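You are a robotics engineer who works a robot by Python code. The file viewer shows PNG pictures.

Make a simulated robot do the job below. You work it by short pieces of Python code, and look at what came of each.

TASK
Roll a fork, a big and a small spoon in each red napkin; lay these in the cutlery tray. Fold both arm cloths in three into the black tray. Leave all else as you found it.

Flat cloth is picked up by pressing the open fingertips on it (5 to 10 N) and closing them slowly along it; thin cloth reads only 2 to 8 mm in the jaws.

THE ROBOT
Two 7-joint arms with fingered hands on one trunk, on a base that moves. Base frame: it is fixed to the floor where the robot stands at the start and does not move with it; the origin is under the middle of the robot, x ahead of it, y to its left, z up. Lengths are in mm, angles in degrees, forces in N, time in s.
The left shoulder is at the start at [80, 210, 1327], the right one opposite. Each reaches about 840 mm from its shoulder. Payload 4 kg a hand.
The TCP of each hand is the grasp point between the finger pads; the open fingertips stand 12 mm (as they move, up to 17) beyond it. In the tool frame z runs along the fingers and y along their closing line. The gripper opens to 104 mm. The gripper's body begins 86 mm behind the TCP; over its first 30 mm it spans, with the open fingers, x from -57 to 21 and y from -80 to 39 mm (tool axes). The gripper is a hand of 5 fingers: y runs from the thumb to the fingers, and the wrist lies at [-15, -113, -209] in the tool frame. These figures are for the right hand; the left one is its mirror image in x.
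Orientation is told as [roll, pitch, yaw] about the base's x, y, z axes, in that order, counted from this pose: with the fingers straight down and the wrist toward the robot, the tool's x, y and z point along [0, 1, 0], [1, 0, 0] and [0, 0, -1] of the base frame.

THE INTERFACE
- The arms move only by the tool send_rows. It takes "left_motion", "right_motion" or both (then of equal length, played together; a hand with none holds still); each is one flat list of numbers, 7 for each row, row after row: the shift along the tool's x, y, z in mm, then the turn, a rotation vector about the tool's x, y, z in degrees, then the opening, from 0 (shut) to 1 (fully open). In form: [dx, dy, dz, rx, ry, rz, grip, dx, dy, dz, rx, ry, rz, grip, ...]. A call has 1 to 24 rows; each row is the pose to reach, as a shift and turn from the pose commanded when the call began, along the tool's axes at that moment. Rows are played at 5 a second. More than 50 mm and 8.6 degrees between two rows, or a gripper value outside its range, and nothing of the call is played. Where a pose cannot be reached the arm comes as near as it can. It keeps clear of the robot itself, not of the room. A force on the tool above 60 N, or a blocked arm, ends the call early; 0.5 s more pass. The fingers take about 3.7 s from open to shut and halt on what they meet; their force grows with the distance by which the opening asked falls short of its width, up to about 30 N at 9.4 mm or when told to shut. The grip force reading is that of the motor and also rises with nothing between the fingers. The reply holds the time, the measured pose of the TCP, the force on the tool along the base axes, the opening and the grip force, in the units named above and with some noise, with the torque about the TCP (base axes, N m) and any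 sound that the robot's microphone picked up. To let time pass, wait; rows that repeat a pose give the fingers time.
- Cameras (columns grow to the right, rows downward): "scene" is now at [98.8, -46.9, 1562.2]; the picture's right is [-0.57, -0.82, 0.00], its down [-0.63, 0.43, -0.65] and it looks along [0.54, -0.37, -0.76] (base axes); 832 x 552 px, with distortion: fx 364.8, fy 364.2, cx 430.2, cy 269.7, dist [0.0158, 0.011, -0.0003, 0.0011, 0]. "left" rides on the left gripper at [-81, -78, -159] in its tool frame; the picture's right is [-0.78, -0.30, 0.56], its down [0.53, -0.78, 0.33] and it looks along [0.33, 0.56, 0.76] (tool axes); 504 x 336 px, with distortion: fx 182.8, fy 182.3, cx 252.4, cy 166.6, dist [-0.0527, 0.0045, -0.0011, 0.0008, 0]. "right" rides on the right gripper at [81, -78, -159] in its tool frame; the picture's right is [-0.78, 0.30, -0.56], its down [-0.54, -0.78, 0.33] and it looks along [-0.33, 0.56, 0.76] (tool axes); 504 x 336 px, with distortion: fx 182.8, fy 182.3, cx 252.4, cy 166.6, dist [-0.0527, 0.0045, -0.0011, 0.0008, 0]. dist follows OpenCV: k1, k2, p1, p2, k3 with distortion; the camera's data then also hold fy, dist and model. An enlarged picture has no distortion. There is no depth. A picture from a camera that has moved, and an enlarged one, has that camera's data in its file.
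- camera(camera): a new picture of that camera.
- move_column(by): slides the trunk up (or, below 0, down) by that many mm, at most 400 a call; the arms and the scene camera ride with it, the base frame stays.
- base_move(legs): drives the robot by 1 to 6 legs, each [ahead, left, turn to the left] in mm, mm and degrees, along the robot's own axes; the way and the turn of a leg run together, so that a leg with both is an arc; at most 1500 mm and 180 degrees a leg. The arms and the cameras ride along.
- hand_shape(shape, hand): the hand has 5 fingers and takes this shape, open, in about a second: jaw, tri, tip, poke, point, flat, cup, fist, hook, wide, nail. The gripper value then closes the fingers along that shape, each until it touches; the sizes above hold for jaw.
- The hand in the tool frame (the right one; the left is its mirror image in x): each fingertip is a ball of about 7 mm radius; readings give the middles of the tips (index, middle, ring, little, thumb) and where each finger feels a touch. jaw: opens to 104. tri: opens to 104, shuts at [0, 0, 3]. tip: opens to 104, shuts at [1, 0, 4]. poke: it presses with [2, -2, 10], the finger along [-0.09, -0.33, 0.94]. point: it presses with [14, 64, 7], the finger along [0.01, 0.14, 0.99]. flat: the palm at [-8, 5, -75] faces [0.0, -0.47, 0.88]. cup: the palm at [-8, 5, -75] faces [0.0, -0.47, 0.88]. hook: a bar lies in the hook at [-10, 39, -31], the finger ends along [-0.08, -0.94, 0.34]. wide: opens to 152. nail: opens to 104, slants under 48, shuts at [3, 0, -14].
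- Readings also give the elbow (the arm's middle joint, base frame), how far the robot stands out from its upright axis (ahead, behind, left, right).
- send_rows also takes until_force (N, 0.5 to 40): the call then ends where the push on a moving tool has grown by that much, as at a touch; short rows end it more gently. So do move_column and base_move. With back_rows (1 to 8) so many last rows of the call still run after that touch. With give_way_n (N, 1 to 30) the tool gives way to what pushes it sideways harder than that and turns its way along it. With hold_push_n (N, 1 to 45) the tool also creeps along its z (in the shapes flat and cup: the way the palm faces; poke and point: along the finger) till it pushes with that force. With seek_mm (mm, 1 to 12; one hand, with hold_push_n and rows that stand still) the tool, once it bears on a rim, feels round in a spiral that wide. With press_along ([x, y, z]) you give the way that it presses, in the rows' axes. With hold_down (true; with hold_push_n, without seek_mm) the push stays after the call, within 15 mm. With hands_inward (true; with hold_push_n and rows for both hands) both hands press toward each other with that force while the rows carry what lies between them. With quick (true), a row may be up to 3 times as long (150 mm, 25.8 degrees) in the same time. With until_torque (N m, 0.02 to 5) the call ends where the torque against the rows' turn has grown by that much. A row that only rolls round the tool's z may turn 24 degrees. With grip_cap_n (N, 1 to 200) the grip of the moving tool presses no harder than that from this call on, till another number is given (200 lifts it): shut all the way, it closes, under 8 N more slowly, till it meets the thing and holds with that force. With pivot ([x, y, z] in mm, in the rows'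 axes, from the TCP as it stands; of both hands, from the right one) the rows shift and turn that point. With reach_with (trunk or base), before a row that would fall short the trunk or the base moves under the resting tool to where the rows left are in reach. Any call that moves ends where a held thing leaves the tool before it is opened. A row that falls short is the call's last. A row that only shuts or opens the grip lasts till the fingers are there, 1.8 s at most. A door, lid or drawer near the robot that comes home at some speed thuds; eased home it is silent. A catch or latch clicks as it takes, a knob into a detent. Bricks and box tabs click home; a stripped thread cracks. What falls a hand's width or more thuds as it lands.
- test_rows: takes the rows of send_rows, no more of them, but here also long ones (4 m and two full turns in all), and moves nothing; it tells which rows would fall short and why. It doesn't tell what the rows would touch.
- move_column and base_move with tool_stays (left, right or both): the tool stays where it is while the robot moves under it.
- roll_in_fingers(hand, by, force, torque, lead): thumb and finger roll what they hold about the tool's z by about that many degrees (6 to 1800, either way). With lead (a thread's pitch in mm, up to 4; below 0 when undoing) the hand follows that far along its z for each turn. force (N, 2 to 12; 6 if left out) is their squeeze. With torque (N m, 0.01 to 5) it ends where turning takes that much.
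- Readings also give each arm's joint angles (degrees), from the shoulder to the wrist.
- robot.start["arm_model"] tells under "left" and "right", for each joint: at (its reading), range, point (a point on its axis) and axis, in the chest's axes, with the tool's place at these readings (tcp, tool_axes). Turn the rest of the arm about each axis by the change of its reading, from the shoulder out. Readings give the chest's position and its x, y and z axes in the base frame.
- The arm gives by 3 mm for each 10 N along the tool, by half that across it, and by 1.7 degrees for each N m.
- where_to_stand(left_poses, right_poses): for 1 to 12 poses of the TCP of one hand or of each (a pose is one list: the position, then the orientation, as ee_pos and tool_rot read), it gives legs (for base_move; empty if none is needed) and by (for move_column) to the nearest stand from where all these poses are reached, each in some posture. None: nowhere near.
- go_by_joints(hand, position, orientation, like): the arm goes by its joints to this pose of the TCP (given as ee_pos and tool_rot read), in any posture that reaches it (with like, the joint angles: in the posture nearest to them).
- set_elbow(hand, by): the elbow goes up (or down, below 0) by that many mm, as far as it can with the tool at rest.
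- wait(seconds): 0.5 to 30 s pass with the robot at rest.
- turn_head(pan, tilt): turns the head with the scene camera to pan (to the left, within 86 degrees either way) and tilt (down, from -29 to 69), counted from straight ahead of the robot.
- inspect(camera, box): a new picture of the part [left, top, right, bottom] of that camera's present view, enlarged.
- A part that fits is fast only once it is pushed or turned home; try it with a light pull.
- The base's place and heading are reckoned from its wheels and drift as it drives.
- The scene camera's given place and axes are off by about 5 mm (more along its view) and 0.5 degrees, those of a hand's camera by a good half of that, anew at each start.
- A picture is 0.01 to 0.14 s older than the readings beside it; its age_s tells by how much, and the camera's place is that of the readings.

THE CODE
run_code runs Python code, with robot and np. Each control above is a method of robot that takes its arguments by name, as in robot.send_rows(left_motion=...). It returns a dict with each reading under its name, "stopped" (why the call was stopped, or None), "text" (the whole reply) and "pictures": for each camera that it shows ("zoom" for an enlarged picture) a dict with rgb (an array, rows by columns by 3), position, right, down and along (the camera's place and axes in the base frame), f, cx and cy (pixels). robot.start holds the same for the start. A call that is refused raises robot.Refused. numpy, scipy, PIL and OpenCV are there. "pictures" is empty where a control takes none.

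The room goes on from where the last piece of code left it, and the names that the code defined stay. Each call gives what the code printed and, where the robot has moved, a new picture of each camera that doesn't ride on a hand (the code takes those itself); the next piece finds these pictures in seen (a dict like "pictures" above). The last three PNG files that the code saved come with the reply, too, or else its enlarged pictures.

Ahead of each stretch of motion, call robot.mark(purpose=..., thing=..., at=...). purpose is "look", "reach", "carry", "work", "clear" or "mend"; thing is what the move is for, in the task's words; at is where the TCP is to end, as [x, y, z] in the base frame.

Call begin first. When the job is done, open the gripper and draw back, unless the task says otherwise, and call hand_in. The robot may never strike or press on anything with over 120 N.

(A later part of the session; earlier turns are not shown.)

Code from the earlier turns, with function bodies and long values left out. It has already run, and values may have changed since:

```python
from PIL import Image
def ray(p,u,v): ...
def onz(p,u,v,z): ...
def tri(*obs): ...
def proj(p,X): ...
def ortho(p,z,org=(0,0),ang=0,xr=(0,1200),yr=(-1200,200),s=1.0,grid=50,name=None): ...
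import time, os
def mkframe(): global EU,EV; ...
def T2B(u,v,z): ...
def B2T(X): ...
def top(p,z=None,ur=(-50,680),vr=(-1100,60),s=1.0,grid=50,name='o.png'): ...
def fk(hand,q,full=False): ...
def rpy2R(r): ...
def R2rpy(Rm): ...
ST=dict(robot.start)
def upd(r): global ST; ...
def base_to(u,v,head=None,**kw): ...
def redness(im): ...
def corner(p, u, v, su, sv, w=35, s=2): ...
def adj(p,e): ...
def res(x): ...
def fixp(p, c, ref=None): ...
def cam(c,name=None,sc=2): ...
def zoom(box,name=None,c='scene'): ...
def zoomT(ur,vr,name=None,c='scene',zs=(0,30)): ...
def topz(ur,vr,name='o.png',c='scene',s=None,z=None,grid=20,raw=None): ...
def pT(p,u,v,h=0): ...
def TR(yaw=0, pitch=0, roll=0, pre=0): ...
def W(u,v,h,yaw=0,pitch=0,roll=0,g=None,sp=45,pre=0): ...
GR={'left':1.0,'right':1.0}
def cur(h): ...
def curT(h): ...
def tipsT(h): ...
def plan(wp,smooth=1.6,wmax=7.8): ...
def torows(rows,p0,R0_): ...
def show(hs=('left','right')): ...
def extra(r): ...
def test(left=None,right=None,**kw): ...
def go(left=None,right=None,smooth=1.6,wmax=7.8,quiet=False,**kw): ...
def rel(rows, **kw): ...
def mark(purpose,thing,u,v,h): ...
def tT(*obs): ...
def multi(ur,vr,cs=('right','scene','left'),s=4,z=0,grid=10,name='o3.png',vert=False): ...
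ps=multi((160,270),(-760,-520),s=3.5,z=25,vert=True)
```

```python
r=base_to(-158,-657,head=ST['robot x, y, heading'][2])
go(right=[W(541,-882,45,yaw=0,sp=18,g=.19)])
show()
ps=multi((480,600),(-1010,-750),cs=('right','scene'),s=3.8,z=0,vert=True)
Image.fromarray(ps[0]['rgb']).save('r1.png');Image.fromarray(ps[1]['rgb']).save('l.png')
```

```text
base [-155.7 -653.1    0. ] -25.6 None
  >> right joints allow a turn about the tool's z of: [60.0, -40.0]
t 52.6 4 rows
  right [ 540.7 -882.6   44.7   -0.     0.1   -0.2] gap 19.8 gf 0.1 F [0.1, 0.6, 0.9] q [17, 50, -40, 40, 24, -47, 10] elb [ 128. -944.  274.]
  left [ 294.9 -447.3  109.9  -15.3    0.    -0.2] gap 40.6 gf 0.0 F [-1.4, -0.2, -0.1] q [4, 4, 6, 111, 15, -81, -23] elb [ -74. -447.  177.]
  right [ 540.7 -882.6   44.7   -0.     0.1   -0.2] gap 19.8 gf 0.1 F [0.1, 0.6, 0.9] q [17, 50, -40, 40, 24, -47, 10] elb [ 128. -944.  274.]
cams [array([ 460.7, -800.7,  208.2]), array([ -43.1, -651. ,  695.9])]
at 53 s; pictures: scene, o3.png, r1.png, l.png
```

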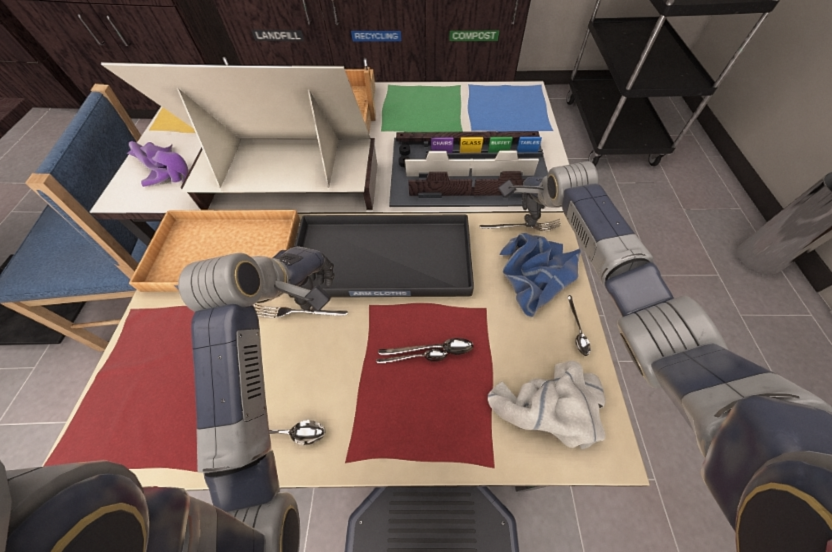

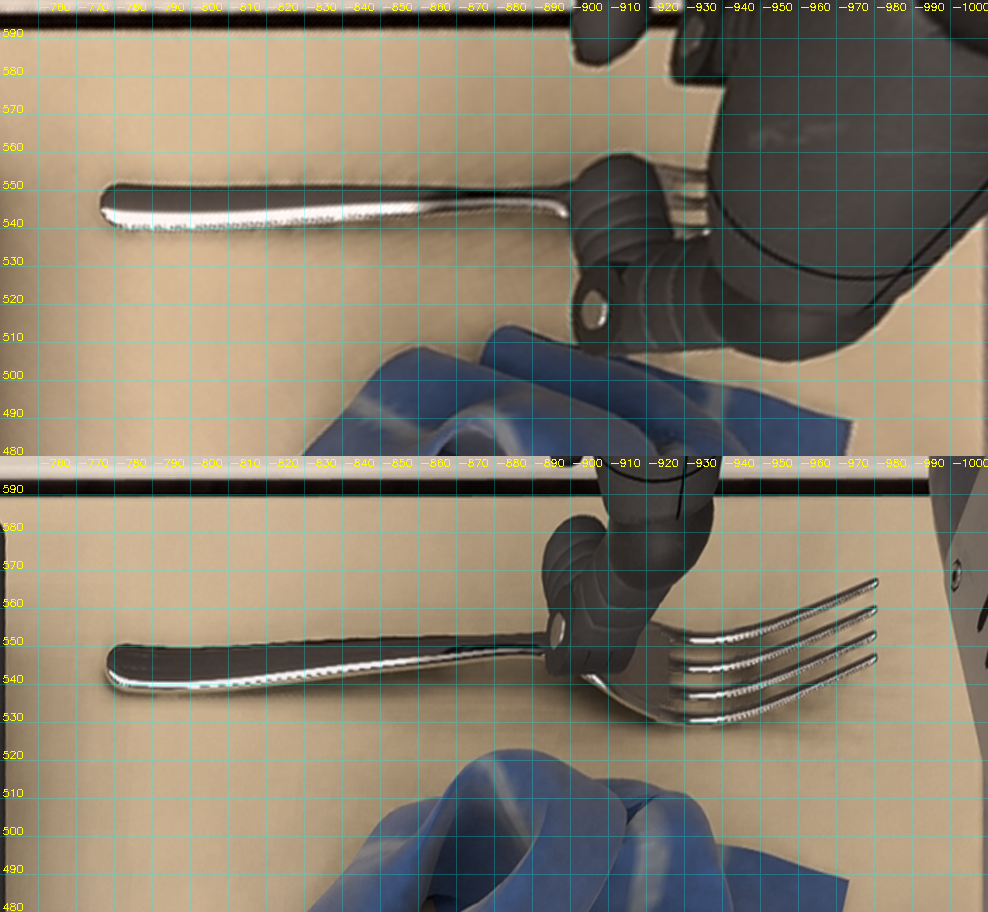

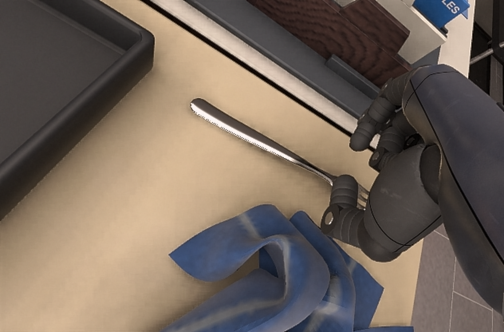

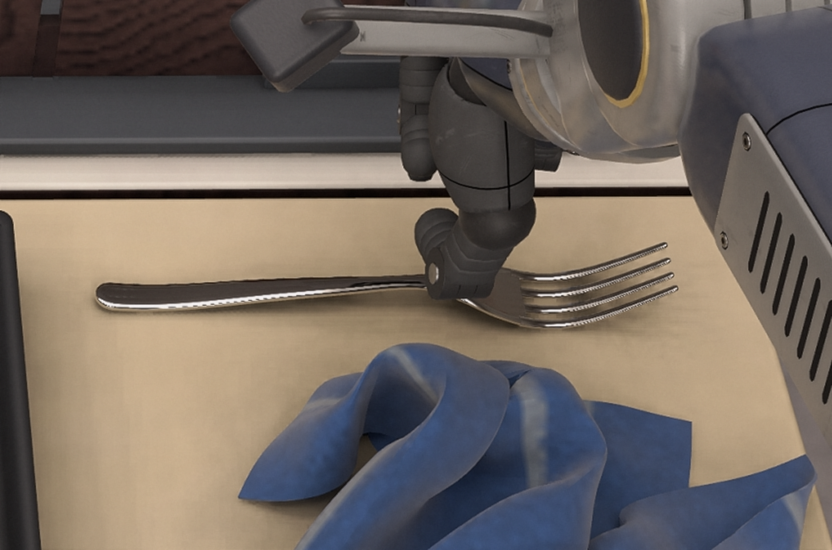

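```python
mark('reach','fork',543,-878,-2)
go(right=[W(544,-878.5,15,yaw=-1,sp=14,g=.17),W(544,-878.5,-2,yaw=-1,sp=7,g=.16)],smooth=1.2)
r=rel({'right':[(0,0,0,0)]},grip_cap_n=6)
print(ST['right_fingertips']);print(tipsT('right'))
time.sleep(.5)
ps=multi((480,600),(-1010,-750),cs=('right','scene'),s=3.8,z=0,vert=True)
Image.fromarray(ps[0]['rgb']).save('r1.png');Image.fromarray(ps[1]['rgb']).save('l.png')
```

```text
>> right joints allow a turn about the tool's z of: [40.0, -20.0]
t 54.7 6 rows
  right [ 543.8 -879.2   -1.6   -0.8   -0.3    0.2] gap 16.4 gf 0.1 F [-0.4, 0.5, 0.6] q [13, 51, -39, 28, 25, -37, 9] elb [ 135. -928.  275.]
  >> left_mean force: [-1.43, -0.23, -0.1] | right_mean force: [-0.48, 0.76, 0.9] | right_touch: [[4.0, 1.4, -10.8], -, -, -, [4.0, -5.5, -11.6]] | right joints allow a turn about the tool's z of: [40.0, -20.0]
t 56.0
  right [ 543.8 -879.1   -1.1   -0.8   -0.3    0.2] gap 2.8 gf 5.4 F [-0.6, 0.9, 1.7] q [13, 51, -39, 28, 25, -37, 9] elb [ 135. -928.  275.]
[[4.2, 4.9, -14.3], [-9.3, -3.6, -50.6], [-23.6, -6.8, -60.1], [-36.3, -7.1, -65.5], [2.9, -11.6, -16.7]]
[[ 548.7 -875.1   13.2]
 [ 539.8 -888.6   49.4]
 [ 536.3 -902.9   58.9]
 [ 535.8 -915.6   64.2]
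 [ 532.1 -876.1   15.5]]
cams [array([ 463.7, -797.4,  162.4]), array([ -43.4, -650.9,  696. ])]
at 56 s; pictures: scene, o3.png, r1.png, l.png
```

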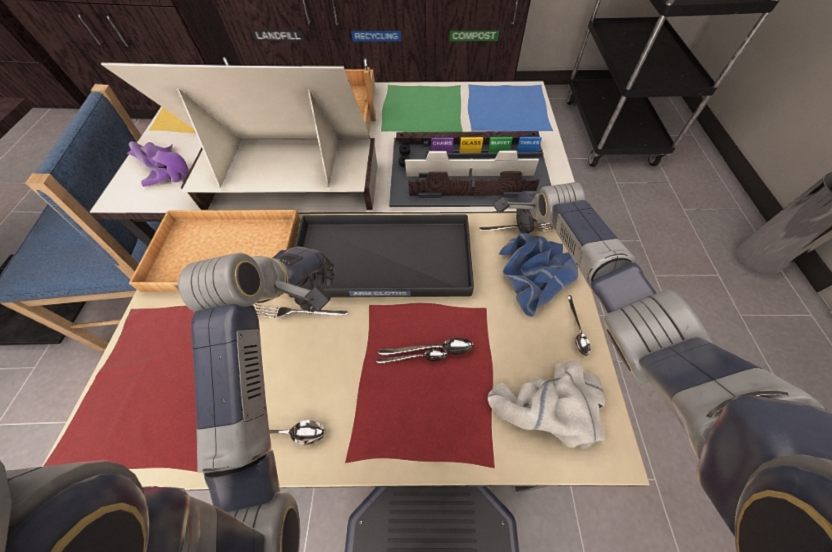

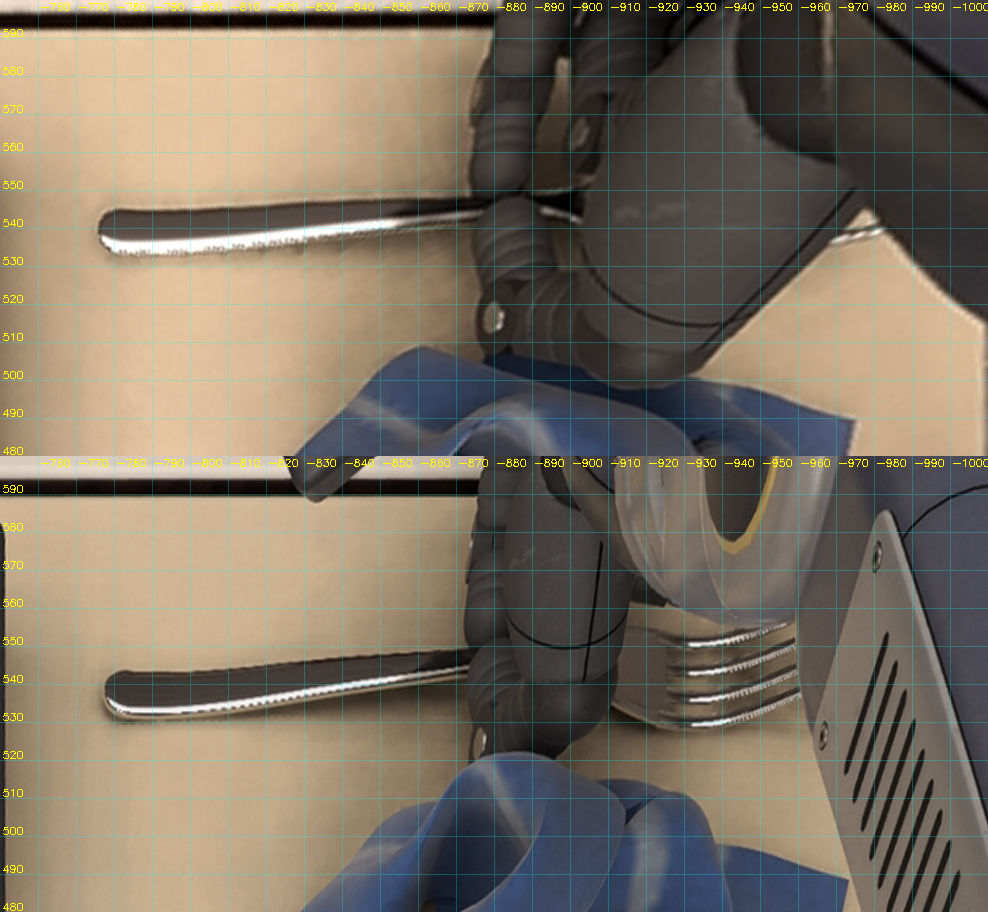

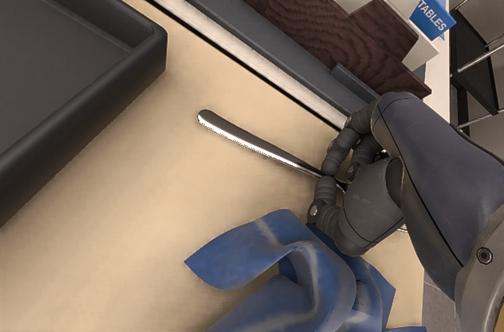

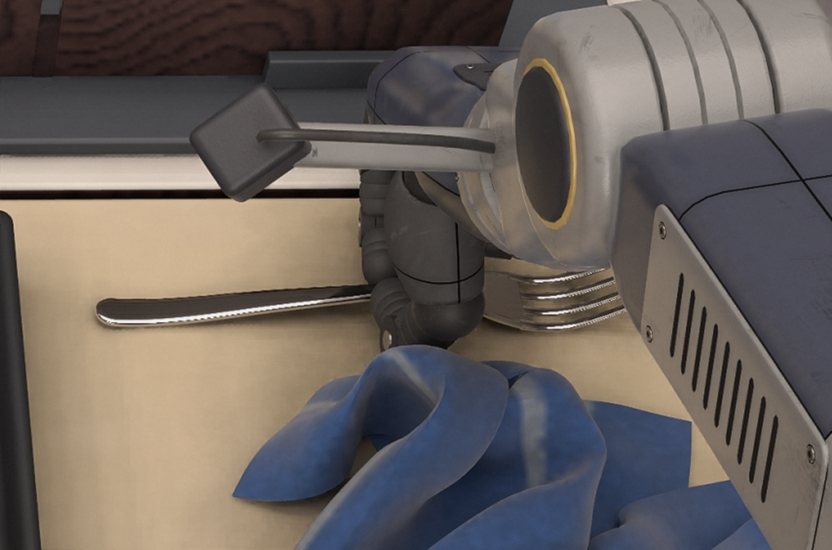

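```python
mark('carry','fork onto the red napkin',226,-645,20)
go(right=[W(546,-879,16,yaw=-1,sp=6,g=0)],smooth=1.2)
print(ST['right_fingertips'])
ps=multi((480,600),(-1010,-750),cs=('right','scene'),s=3.8,z=17,vert=True)
Image.fromarray(ps[0]['rgb']).save('r1.png');Image.fromarray(ps[1]['rgb']).save('l.png')
```

```text
>> right_touch: [[3.0, -0.4, -9.5], -, -, -, [5.7, -5.4, -8.8]] | right joints allow a turn about the tool's z of: [50.0, -30.0]
t 57.3 5 rows
  right [ 545.6 -878.8   15.5   -1.3    0.3    0.2] gap 0.6 gf 5.6 F [0.3, 0.7, -0.1] q [13, 51, -39, 31, 24, -41, 11] elb [ 135. -931.  277.]
[[4.2, 4.9, -14.3], [-9.0, -3.0, -58.5], [-25.3, -4.7, -65.1], [-37.2, -5.6, -71.5], [3.2, -10.7, -15.0]]
cams [array([ 468. , -796.4,  180. ]), array([ -42.9, -650.9,  695.9])]
at 57 s; pictures: scene, o3.png, r1.png, l.png
```

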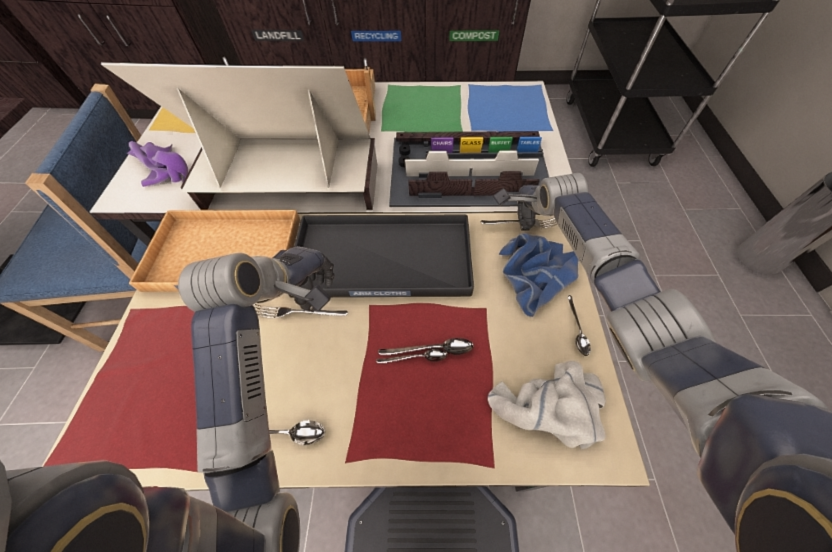

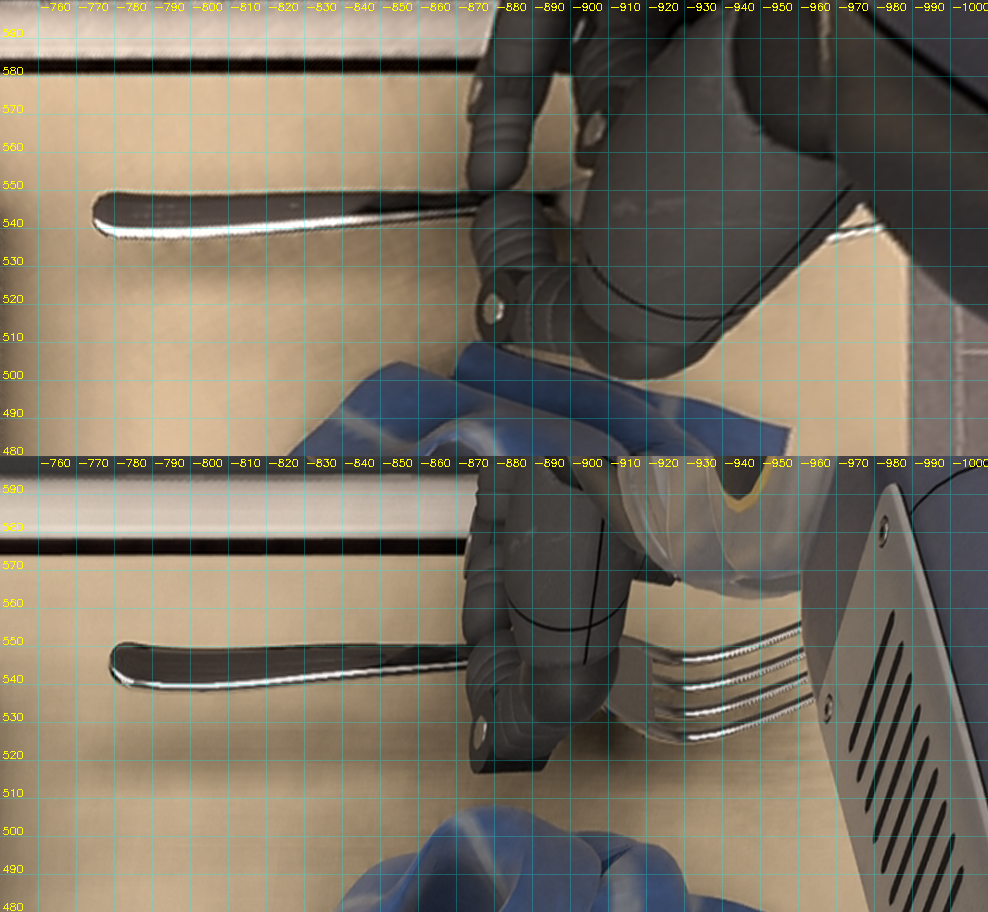

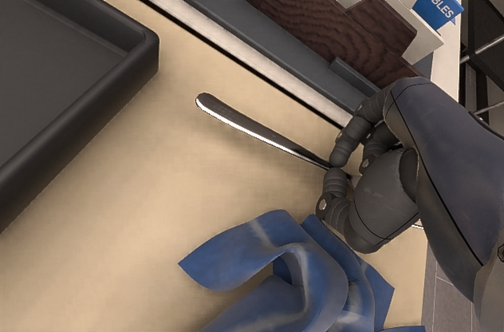

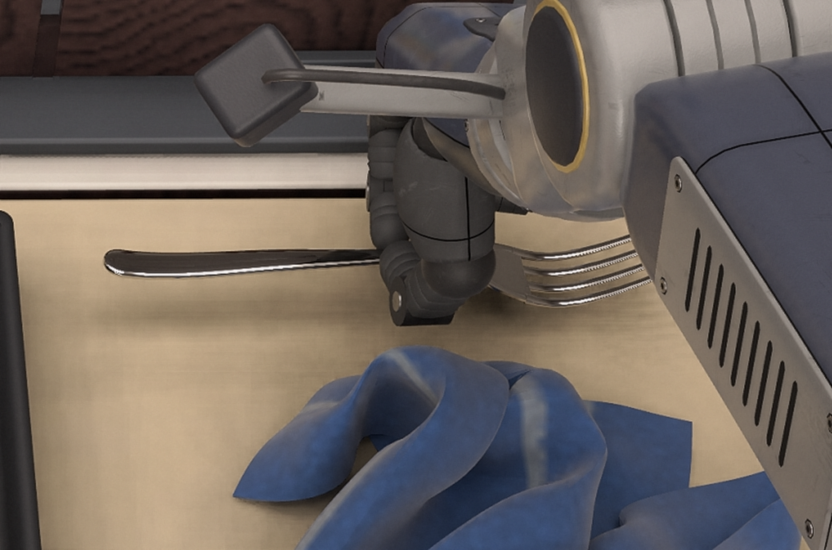

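```python
go(right=[W(546,-879,48,yaw=-1,sp=11,g=0)],smooth=1.2)
print(ST['right_fingertips'])
ps=multi((480,600),(-1010,-750),cs=('right','scene'),s=3.8,z=49,vert=True)
```

```text
>> right_touch: [[2.7, 0.6, -8.9], -, -, -, [4.8, -5.6, -9.2]] | right joints allow a turn about the tool's z of: [60.0, -40.0]
t 58.7 5 rows
  right [ 546.2 -878.7   48.6   -0.8   -0.2   -0.3] gap 0.6 gf 6.0 F [-0.4, 1.5, -0.5] q [16, 51, -39, 39, 22, -47, 11] elb [ 133. -939.  276.]
[[4.2, 4.9, -14.3], [-9.0, -3.0, -58.5], [-25.3, -4.7, -65.1], [-37.2, -5.6, -71.5], [3.2, -10.7, -15.0]]
cams [array([ 466.4, -795.7,  211.6]), array([ -43.1, -651. ,  695.9])]
at 59 s; pictures: scene, o3.png
```

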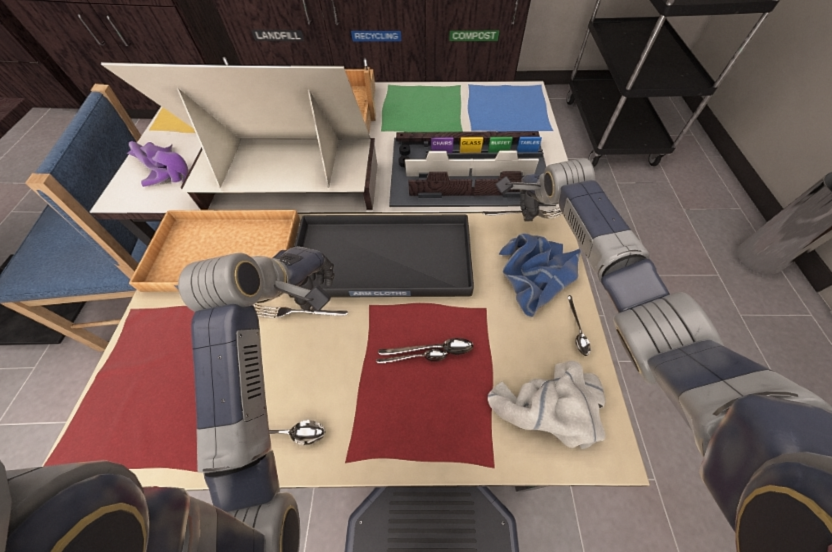

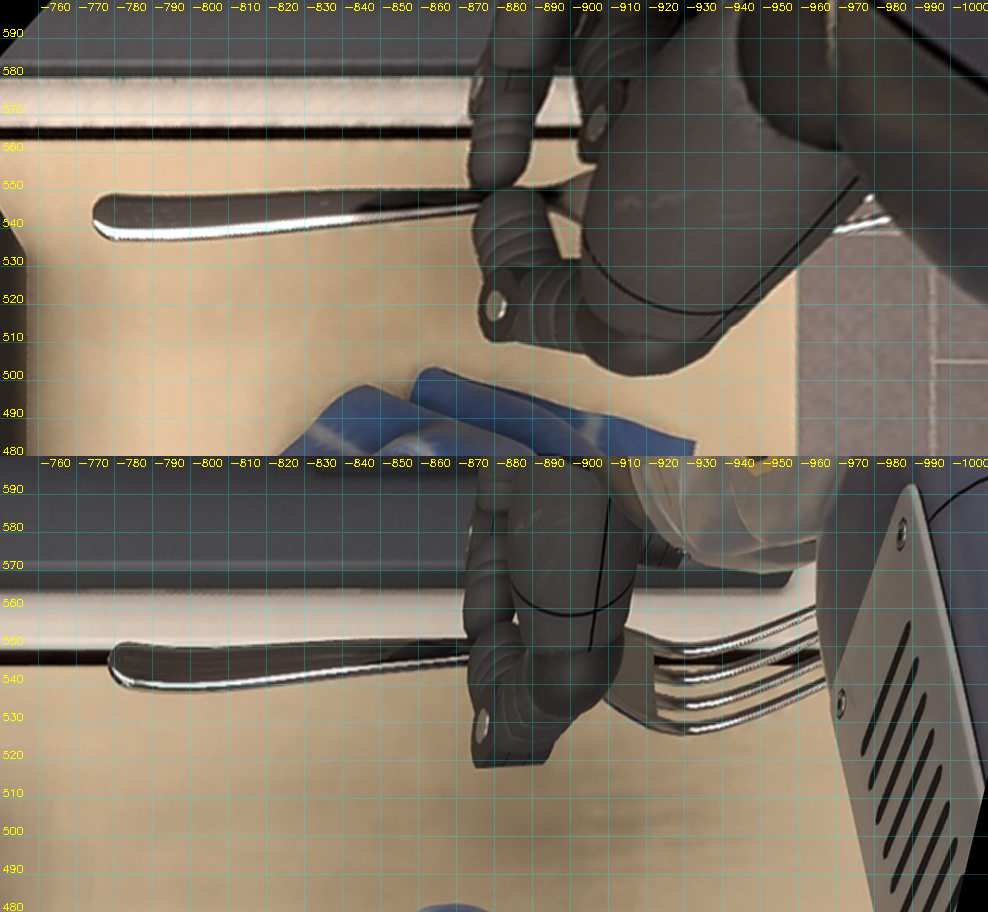

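```python
rw=[W(540,-876,80,yaw=-1,sp=16,g=0),W(420,-820,85,yaw=0,sp=30),W(245,-665,60,yaw=2,sp=32),W(226,-651,26,yaw=2,sp=14)]
test(right=rw)
```

```text
19 rows: every row is in reach
right fingertips at the last pose, as now bent (base frame): [[613.0, -645.0, 890.0], [601.0, -653.0, 934.0], [592.0, -668.0, 941.0], [587.0, -679.0, 947.0], [598.0, -640.0, 891.0]]
at 59 s; pictures: scene
```

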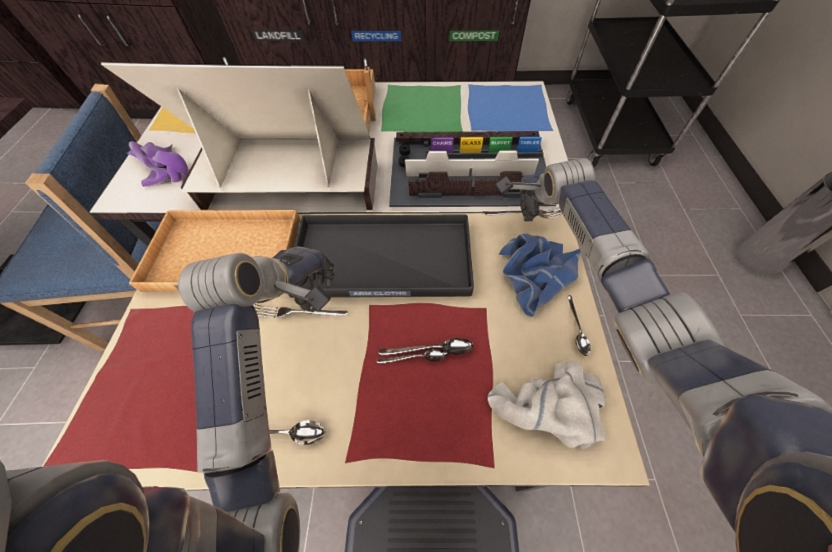

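```python
go(right=rw)
ps=multi((160,280),(-780,-520),cs=('right','scene'),s=3.5,z=20,vert=True)
Image.fromarray(ps[0]['rgb']).save('r1.png')
```

```text
>> right_touch: [[3.5, 0.2, -8.9], -, -, -, [5.1, -6.3, -10.0]] | right joints allow a turn about the tool's z of: [70.0, -240.0]
t 63.0 19 rows
  right [ 225.2 -651.    26.1    2.    -0.1    0.1] gap 0.6 gf 6.2 F [-0.2, 0.3, -0.6] q [15, -1, -61, 98, -27, -70, 46] elb [ -99. -878.  177.]
cams [array([ 141.9, -572.9,  189.7]), array([ -44.8, -650.1,  695.8])]
at 63 s; pictures: scene, o3.png, r1.png
```

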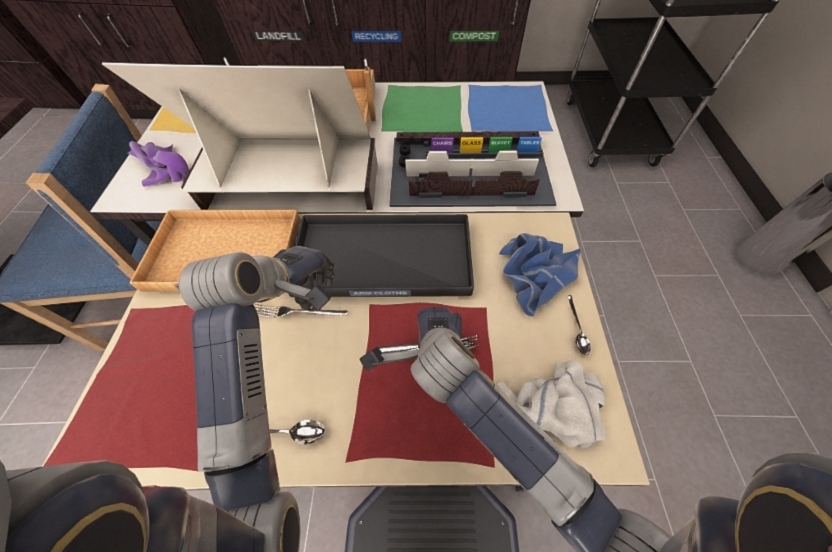

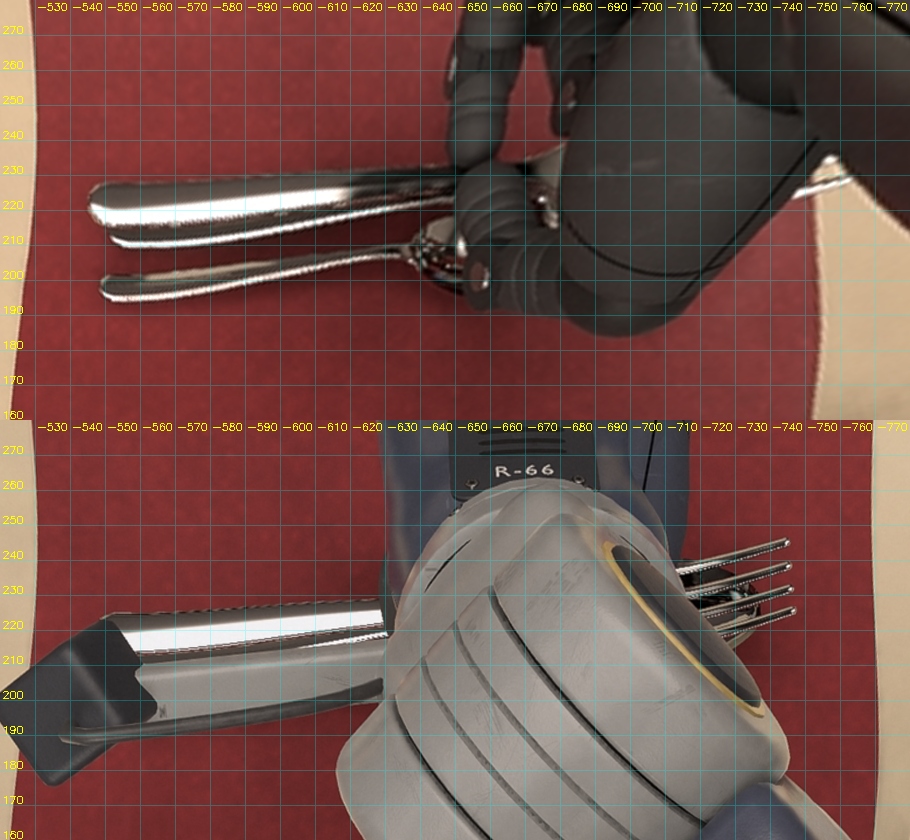

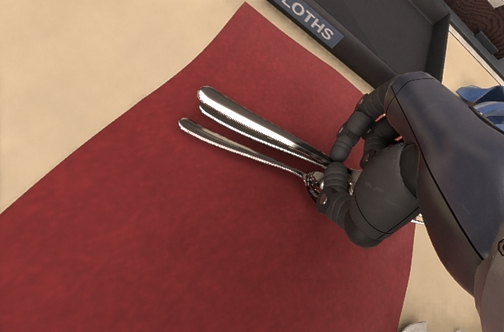

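```python
go(right=[W(225.5,-651,15,yaw=2,sp=5)],smooth=1)
mark('clear','fork',300,-760,90)
rel({'right':[(0,0,0,.2)]})
go(right=[W(226,-651,45,yaw=2,sp=12),W(290,-720,85,yaw=8,sp=35,g=.3),W(400,-800,90,yaw=15,g=.4)])
mark('reach','red napkin',290,-750,30)
r=base_to(-272,-648,head=ST['robot x, y, heading'][2])
r=upd(robot.hand_shape(shape='jaw',hand='right'));GR['right']=1.0
show()
q=topz((0,360),(-860,-470),'o1.png')
z=zoomT((170,280),(-780,-520),'z.png')
```

```text
>> right_touch: [[2.2, 0.2, -9.1], -, -, -, [5.4, -6.7, -9.9]] | right joints allow a turn about the tool's z of: [70.0, -230.0]
t 64.1 4 rows
  right [ 226.2 -650.3   14.9    1.9    0.     0.1] gap 0.6 gf 5.9 F [0.7, -0.1, -0.3] q [15, -2, -60, 96, -27, -68, 46] elb [-102. -878.  178.]
  >> left_mean force: [-1.27, -0.27, -0.1] | right_mean force: [0.75, -0.07, -0.09] | right joints allow a turn about the tool's z of: [70.0, -230.0]
t 66.1
  right [ 226.  -650.8   14.8    1.9    0.     0.1] gap 20.5 gf 0.1 F [1.4, 0.1, 0.0] q [16, -2, -60, 96, -28, -68, 46] elb [-102. -877.  178.]
  >> right joints allow a turn about the tool's z of: [150.0, -120.0]
t 68.8 11 rows
  right [ 400.6 -800.4   90.8   15.     0.    -0.1] gap 41.9 gf 0.0 F [-0.4, 1.2, 0.7] q [29, 28, -46, 86, 18, -68, 4] elb [  24. -941.  205.]
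base [-274.8 -650.9    0. ] -25.2 None
  left [ 177.7 -440.4  109.8  -15.2    0.    -0.2] gap 40.6 gf 0.0 F [-1.1, -0.5, -0.8] q [4, 4, 6, 111, 15, -80, -23] elb [-191. -441.  177.]
  right [ 284.4 -793.2   89.9   15.2    0.1   -0.1] gap 94.9 gf 0.2 F [0.1, 0.1, 0.9] q [29, 28, -46, 86, 18, -68, 4] elb [ -91. -935.  205.]
at 73 s; pictures: scene, o1.png, z.png
```

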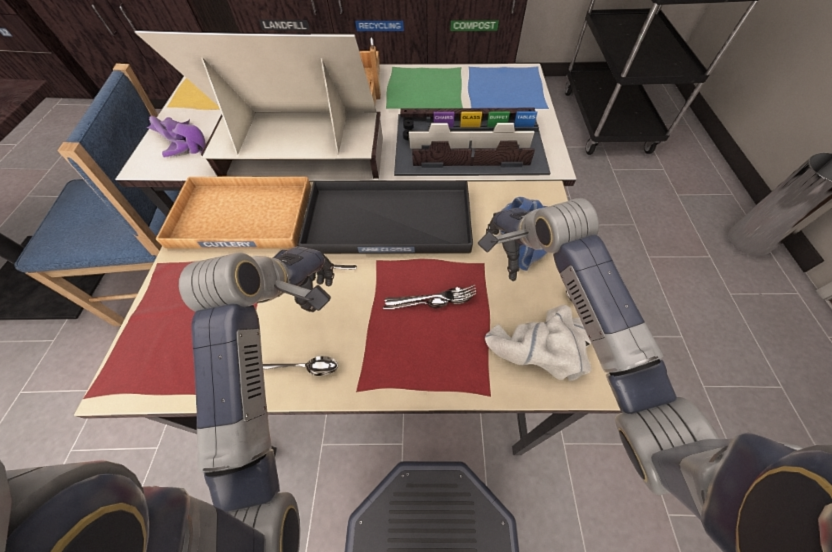

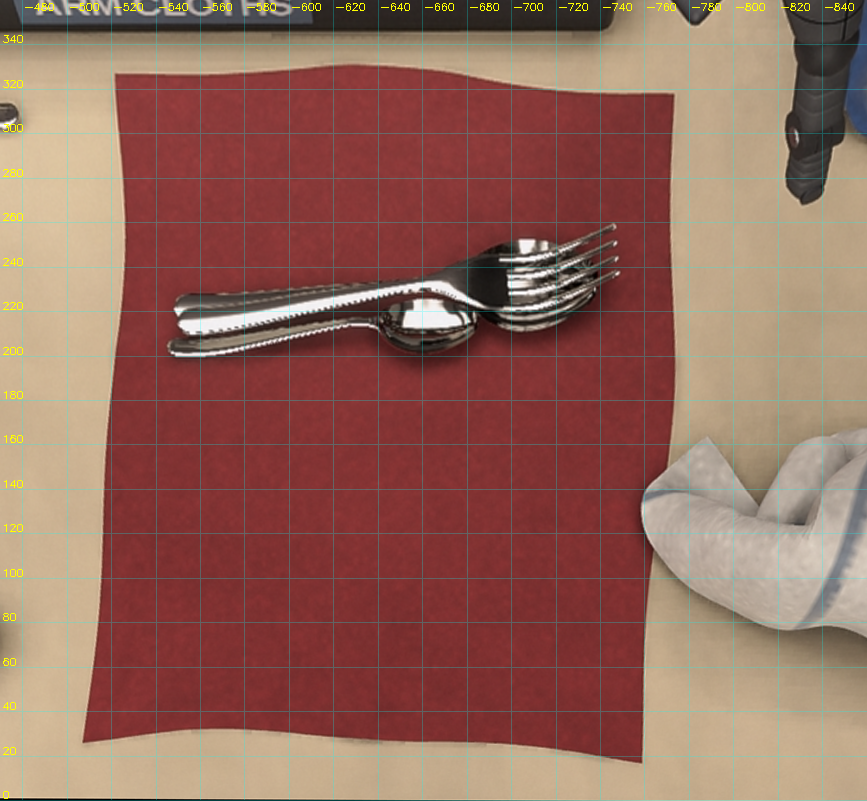

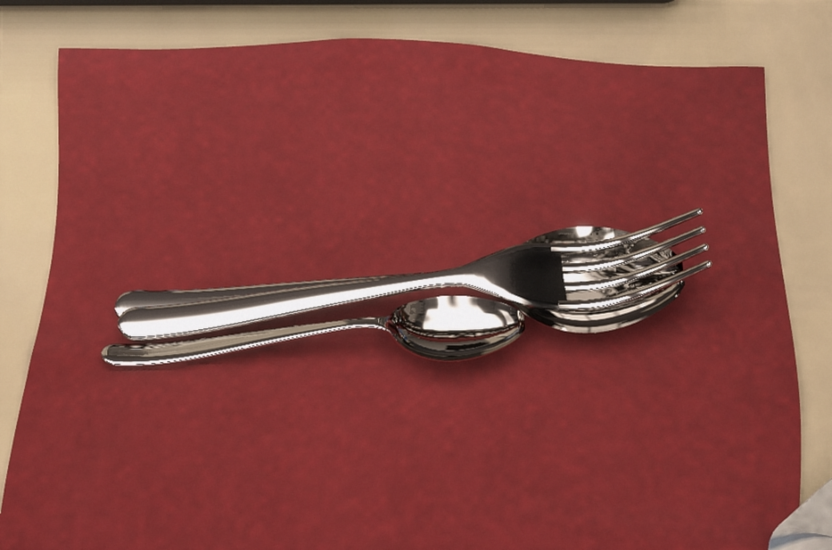

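```python
mark('reach','red napkin, far edge',292,-748,13)
lw=[W(270,-530,85,yaw=-14,g=.3,sp=26),W(298,-552,45,yaw=-12,g=.26,sp=22),W(299,-553,17,yaw=-12,g=.25,sp=11)]
rw=[W(292,-765,70,yaw=14,g=.55),W(292,-750,45,yaw=12,g=.3),W(291,-749,17,yaw=12,g=.25,sp=11)]
lw[0]['rows']=7;lw[1]['rows']=4
test(left=lw,right=rw)
go(left=lw,right=rw)
print(tipsT('left'),tipsT('right'))
cam('left','l.png');cam('right','r.png');
```

```text
16 rows: every row is in reach
left fingertips at the last pose, as now bent (base frame): [[733.0, -610.0, 863.0], [742.0, -595.0, 863.0], [753.0, -583.0, 867.0], [764.0, -572.0, 879.0], [692.0, -570.0, 864.0]]
right fingertips at the last pose, as now bent (base frame): [[681.0, -769.0, 864.0], [679.0, -786.0, 863.0], [675.0, -803.0, 867.0], [670.0, -817.0, 886.0], [566.0, -749.0, 866.0]]
  >> left_touch: [-, [12.6, 46.8, -17.5], [30.8, 43.0, -18.4], -, -] | left joints allow a turn about the tool's z of: [100.0, -110.0] | right joints allow a turn about the tool's z of: [110.0, -100.0]
t 76.4 16 rows
  left [ 297.3 -553.3   17.9  -12.2   -0.1    0.1] gap 27.3 gf 0.1 F [-4.6, 0.0, 4.1] q [-9, 21, -2, 72, 1, -56, -1] elb [-105. -453.  190.]
  right [ 290.7 -748.6   17.4   12.2    0.1    0. ] gap 27.6 gf 0.0 F [-0.1, 0.4, -0.9] q [20, 26, -47, 73, 10, -55, 14] elb [ -90. -914.  201.]
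[[ 315.  -563.5   13.6]
 [ 318.2 -546.5   14.5]
 [ 322.9 -530.7   17.9]
 [ 329.  -517.    28.9]
 [ 276.8 -549.1   15.1]] [[ 307.2 -738.3   13.9]
 [ 311.9 -754.6   13.8]
 [ 317.4 -770.6   17.3]
 [ 322.2 -786.2   29. ]
 [ 271.3 -753.3   14.6]]
at 76 s; pictures: scene, l.png, r.png
```

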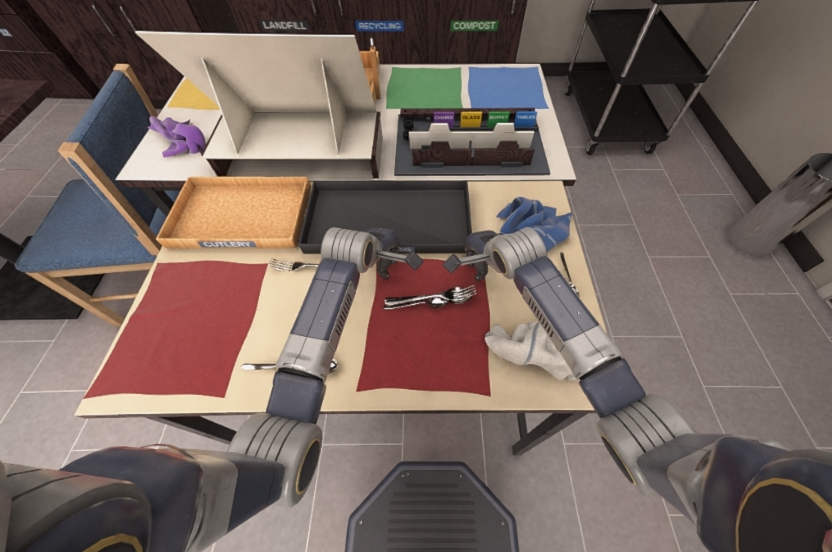

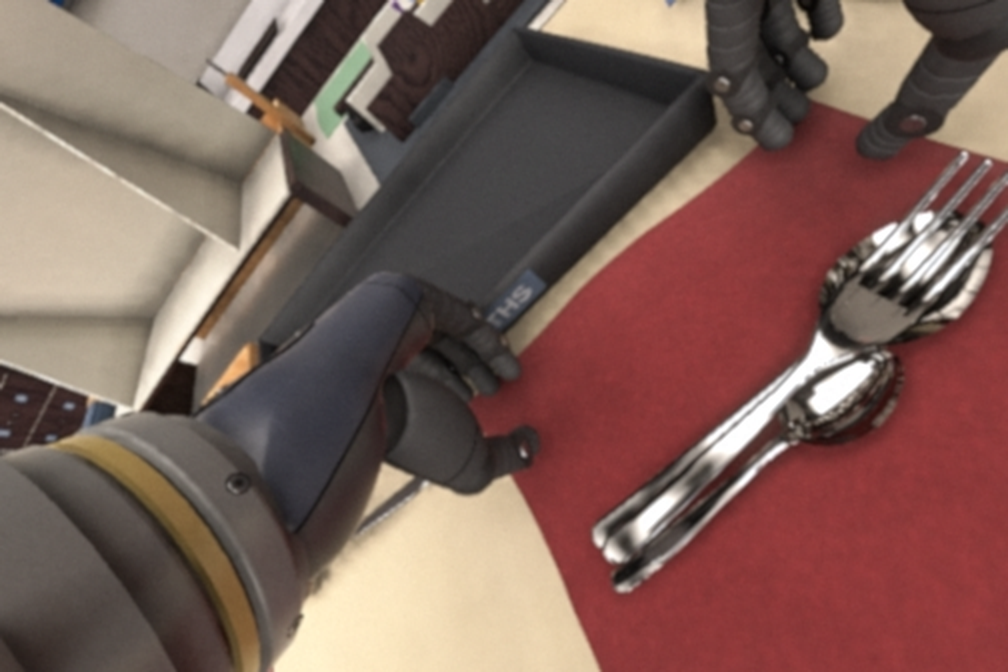

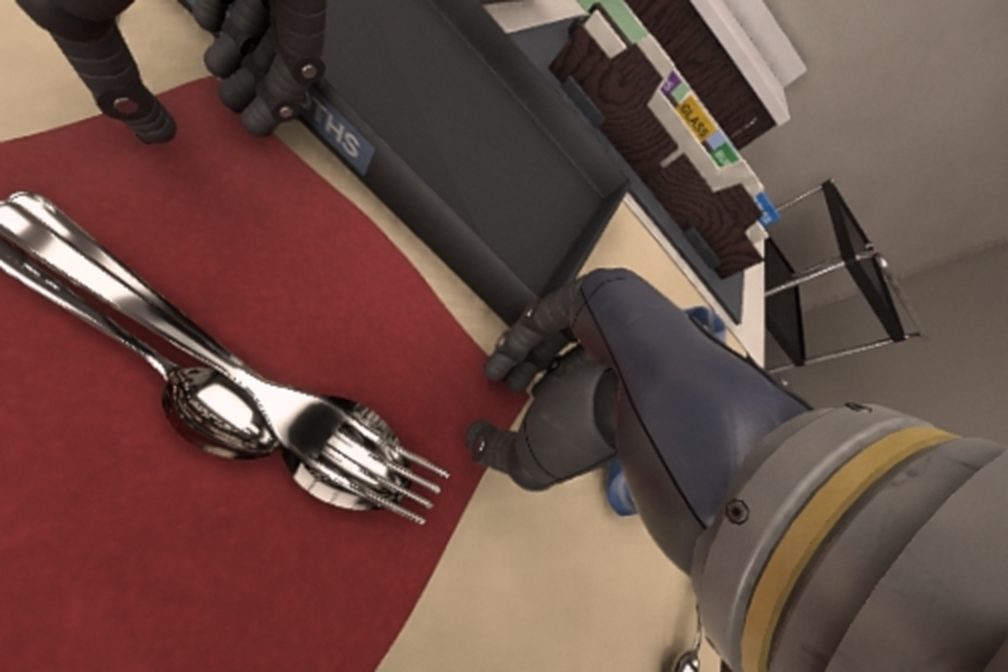

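```python
go(left=[W(292,-553,14,yaw=-12,sp=6)],right=[W(291,-749,14,yaw=12,sp=6)],smooth=1)
mark('work','red napkin, pinch the far edge',282,-750,13)
gs=[.25,.25,.25,.22,.19,.16,.13,.10,.07,.04,0,0]
r=rel({h:[(-(0.25-g)*104*.4,0,0,g) for g in gs] for h in('left','right')},hold_push_n=6,grip_cap_n=20)
print(ST['left_fingertips'],ST['right_fingertips'])
cam('left','l.png');cam('right','r.png');
z=zoomT((170,340),(-800,-500),'z.png')
```

```text
>> left_touch: [-, [12.7, 50.8, -21.8], -, -, -] | left joints allow a turn about the tool's z of: [100.0, -110.0] | right joints allow a turn about the tool's z of: [110.0, -100.0]
t 77.4 3 rows
  left [ 293.7 -553.    13.6  -11.8   -0.3    0.2] gap 28.2 gf 0.1 F [-1.9, -1.0, 2.9] q [-9, 20, -2, 73, 0, -55, 0] elb [-110. -453.  189.]
  right [ 290.4 -749.4   14.    12.1    0.1   -0.1] gap 27.3 gf 0.1 F [0.2, 0.7, -0.7] q [20, 25, -47, 73, 10, -55, 14] elb [ -91. -915.  201.]
  >> left joints allow a turn about the tool's z of: [100.0, -110.0] | right joints allow a turn about the tool's z of: [110.0, -100.0] | stopped in row 6 (left hand): the held thing left the tool; the commanded pose is now the measured one
STOPPED stopped in row 6 (left hand): the held thing left the tool; the commanded pose is now the measured one
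t 79.1
  left [ 291.9 -553.3    9.9  -11.7   -0.1    0.1] gap 14.3 gf 20.0 F [-1.7, -1.6, 0.7] q [-9, 20, -2, 73, 0, -55, 0] elb [-111. -453.  188.]
  right [ 290.2 -749.2   10.5   11.9   -0.1   -0.1] gap 12.7 gf 20.6 F [-0.5, 0.8, 2.7] q [20, 25, -47, 73, 9, -54, 15] elb [ -93. -913.  200.]
[[-6.4, 8.5, 2.4], [11.2, 12.2, 2.2], [28.1, 11.9, -0.7], [42.2, 14.2, -11.6], [-0.9, 0.3, -1.6]] [[5.4, 9.9, 2.4], [-11.1, 8.9, 0.8], [-27.1, 11.1, 0.6], [-42.6, 12.6, -11.8], [1.1, 2.9, -3.6]]
at 80 s; pictures: scene, l.png, r.png, z.png
```

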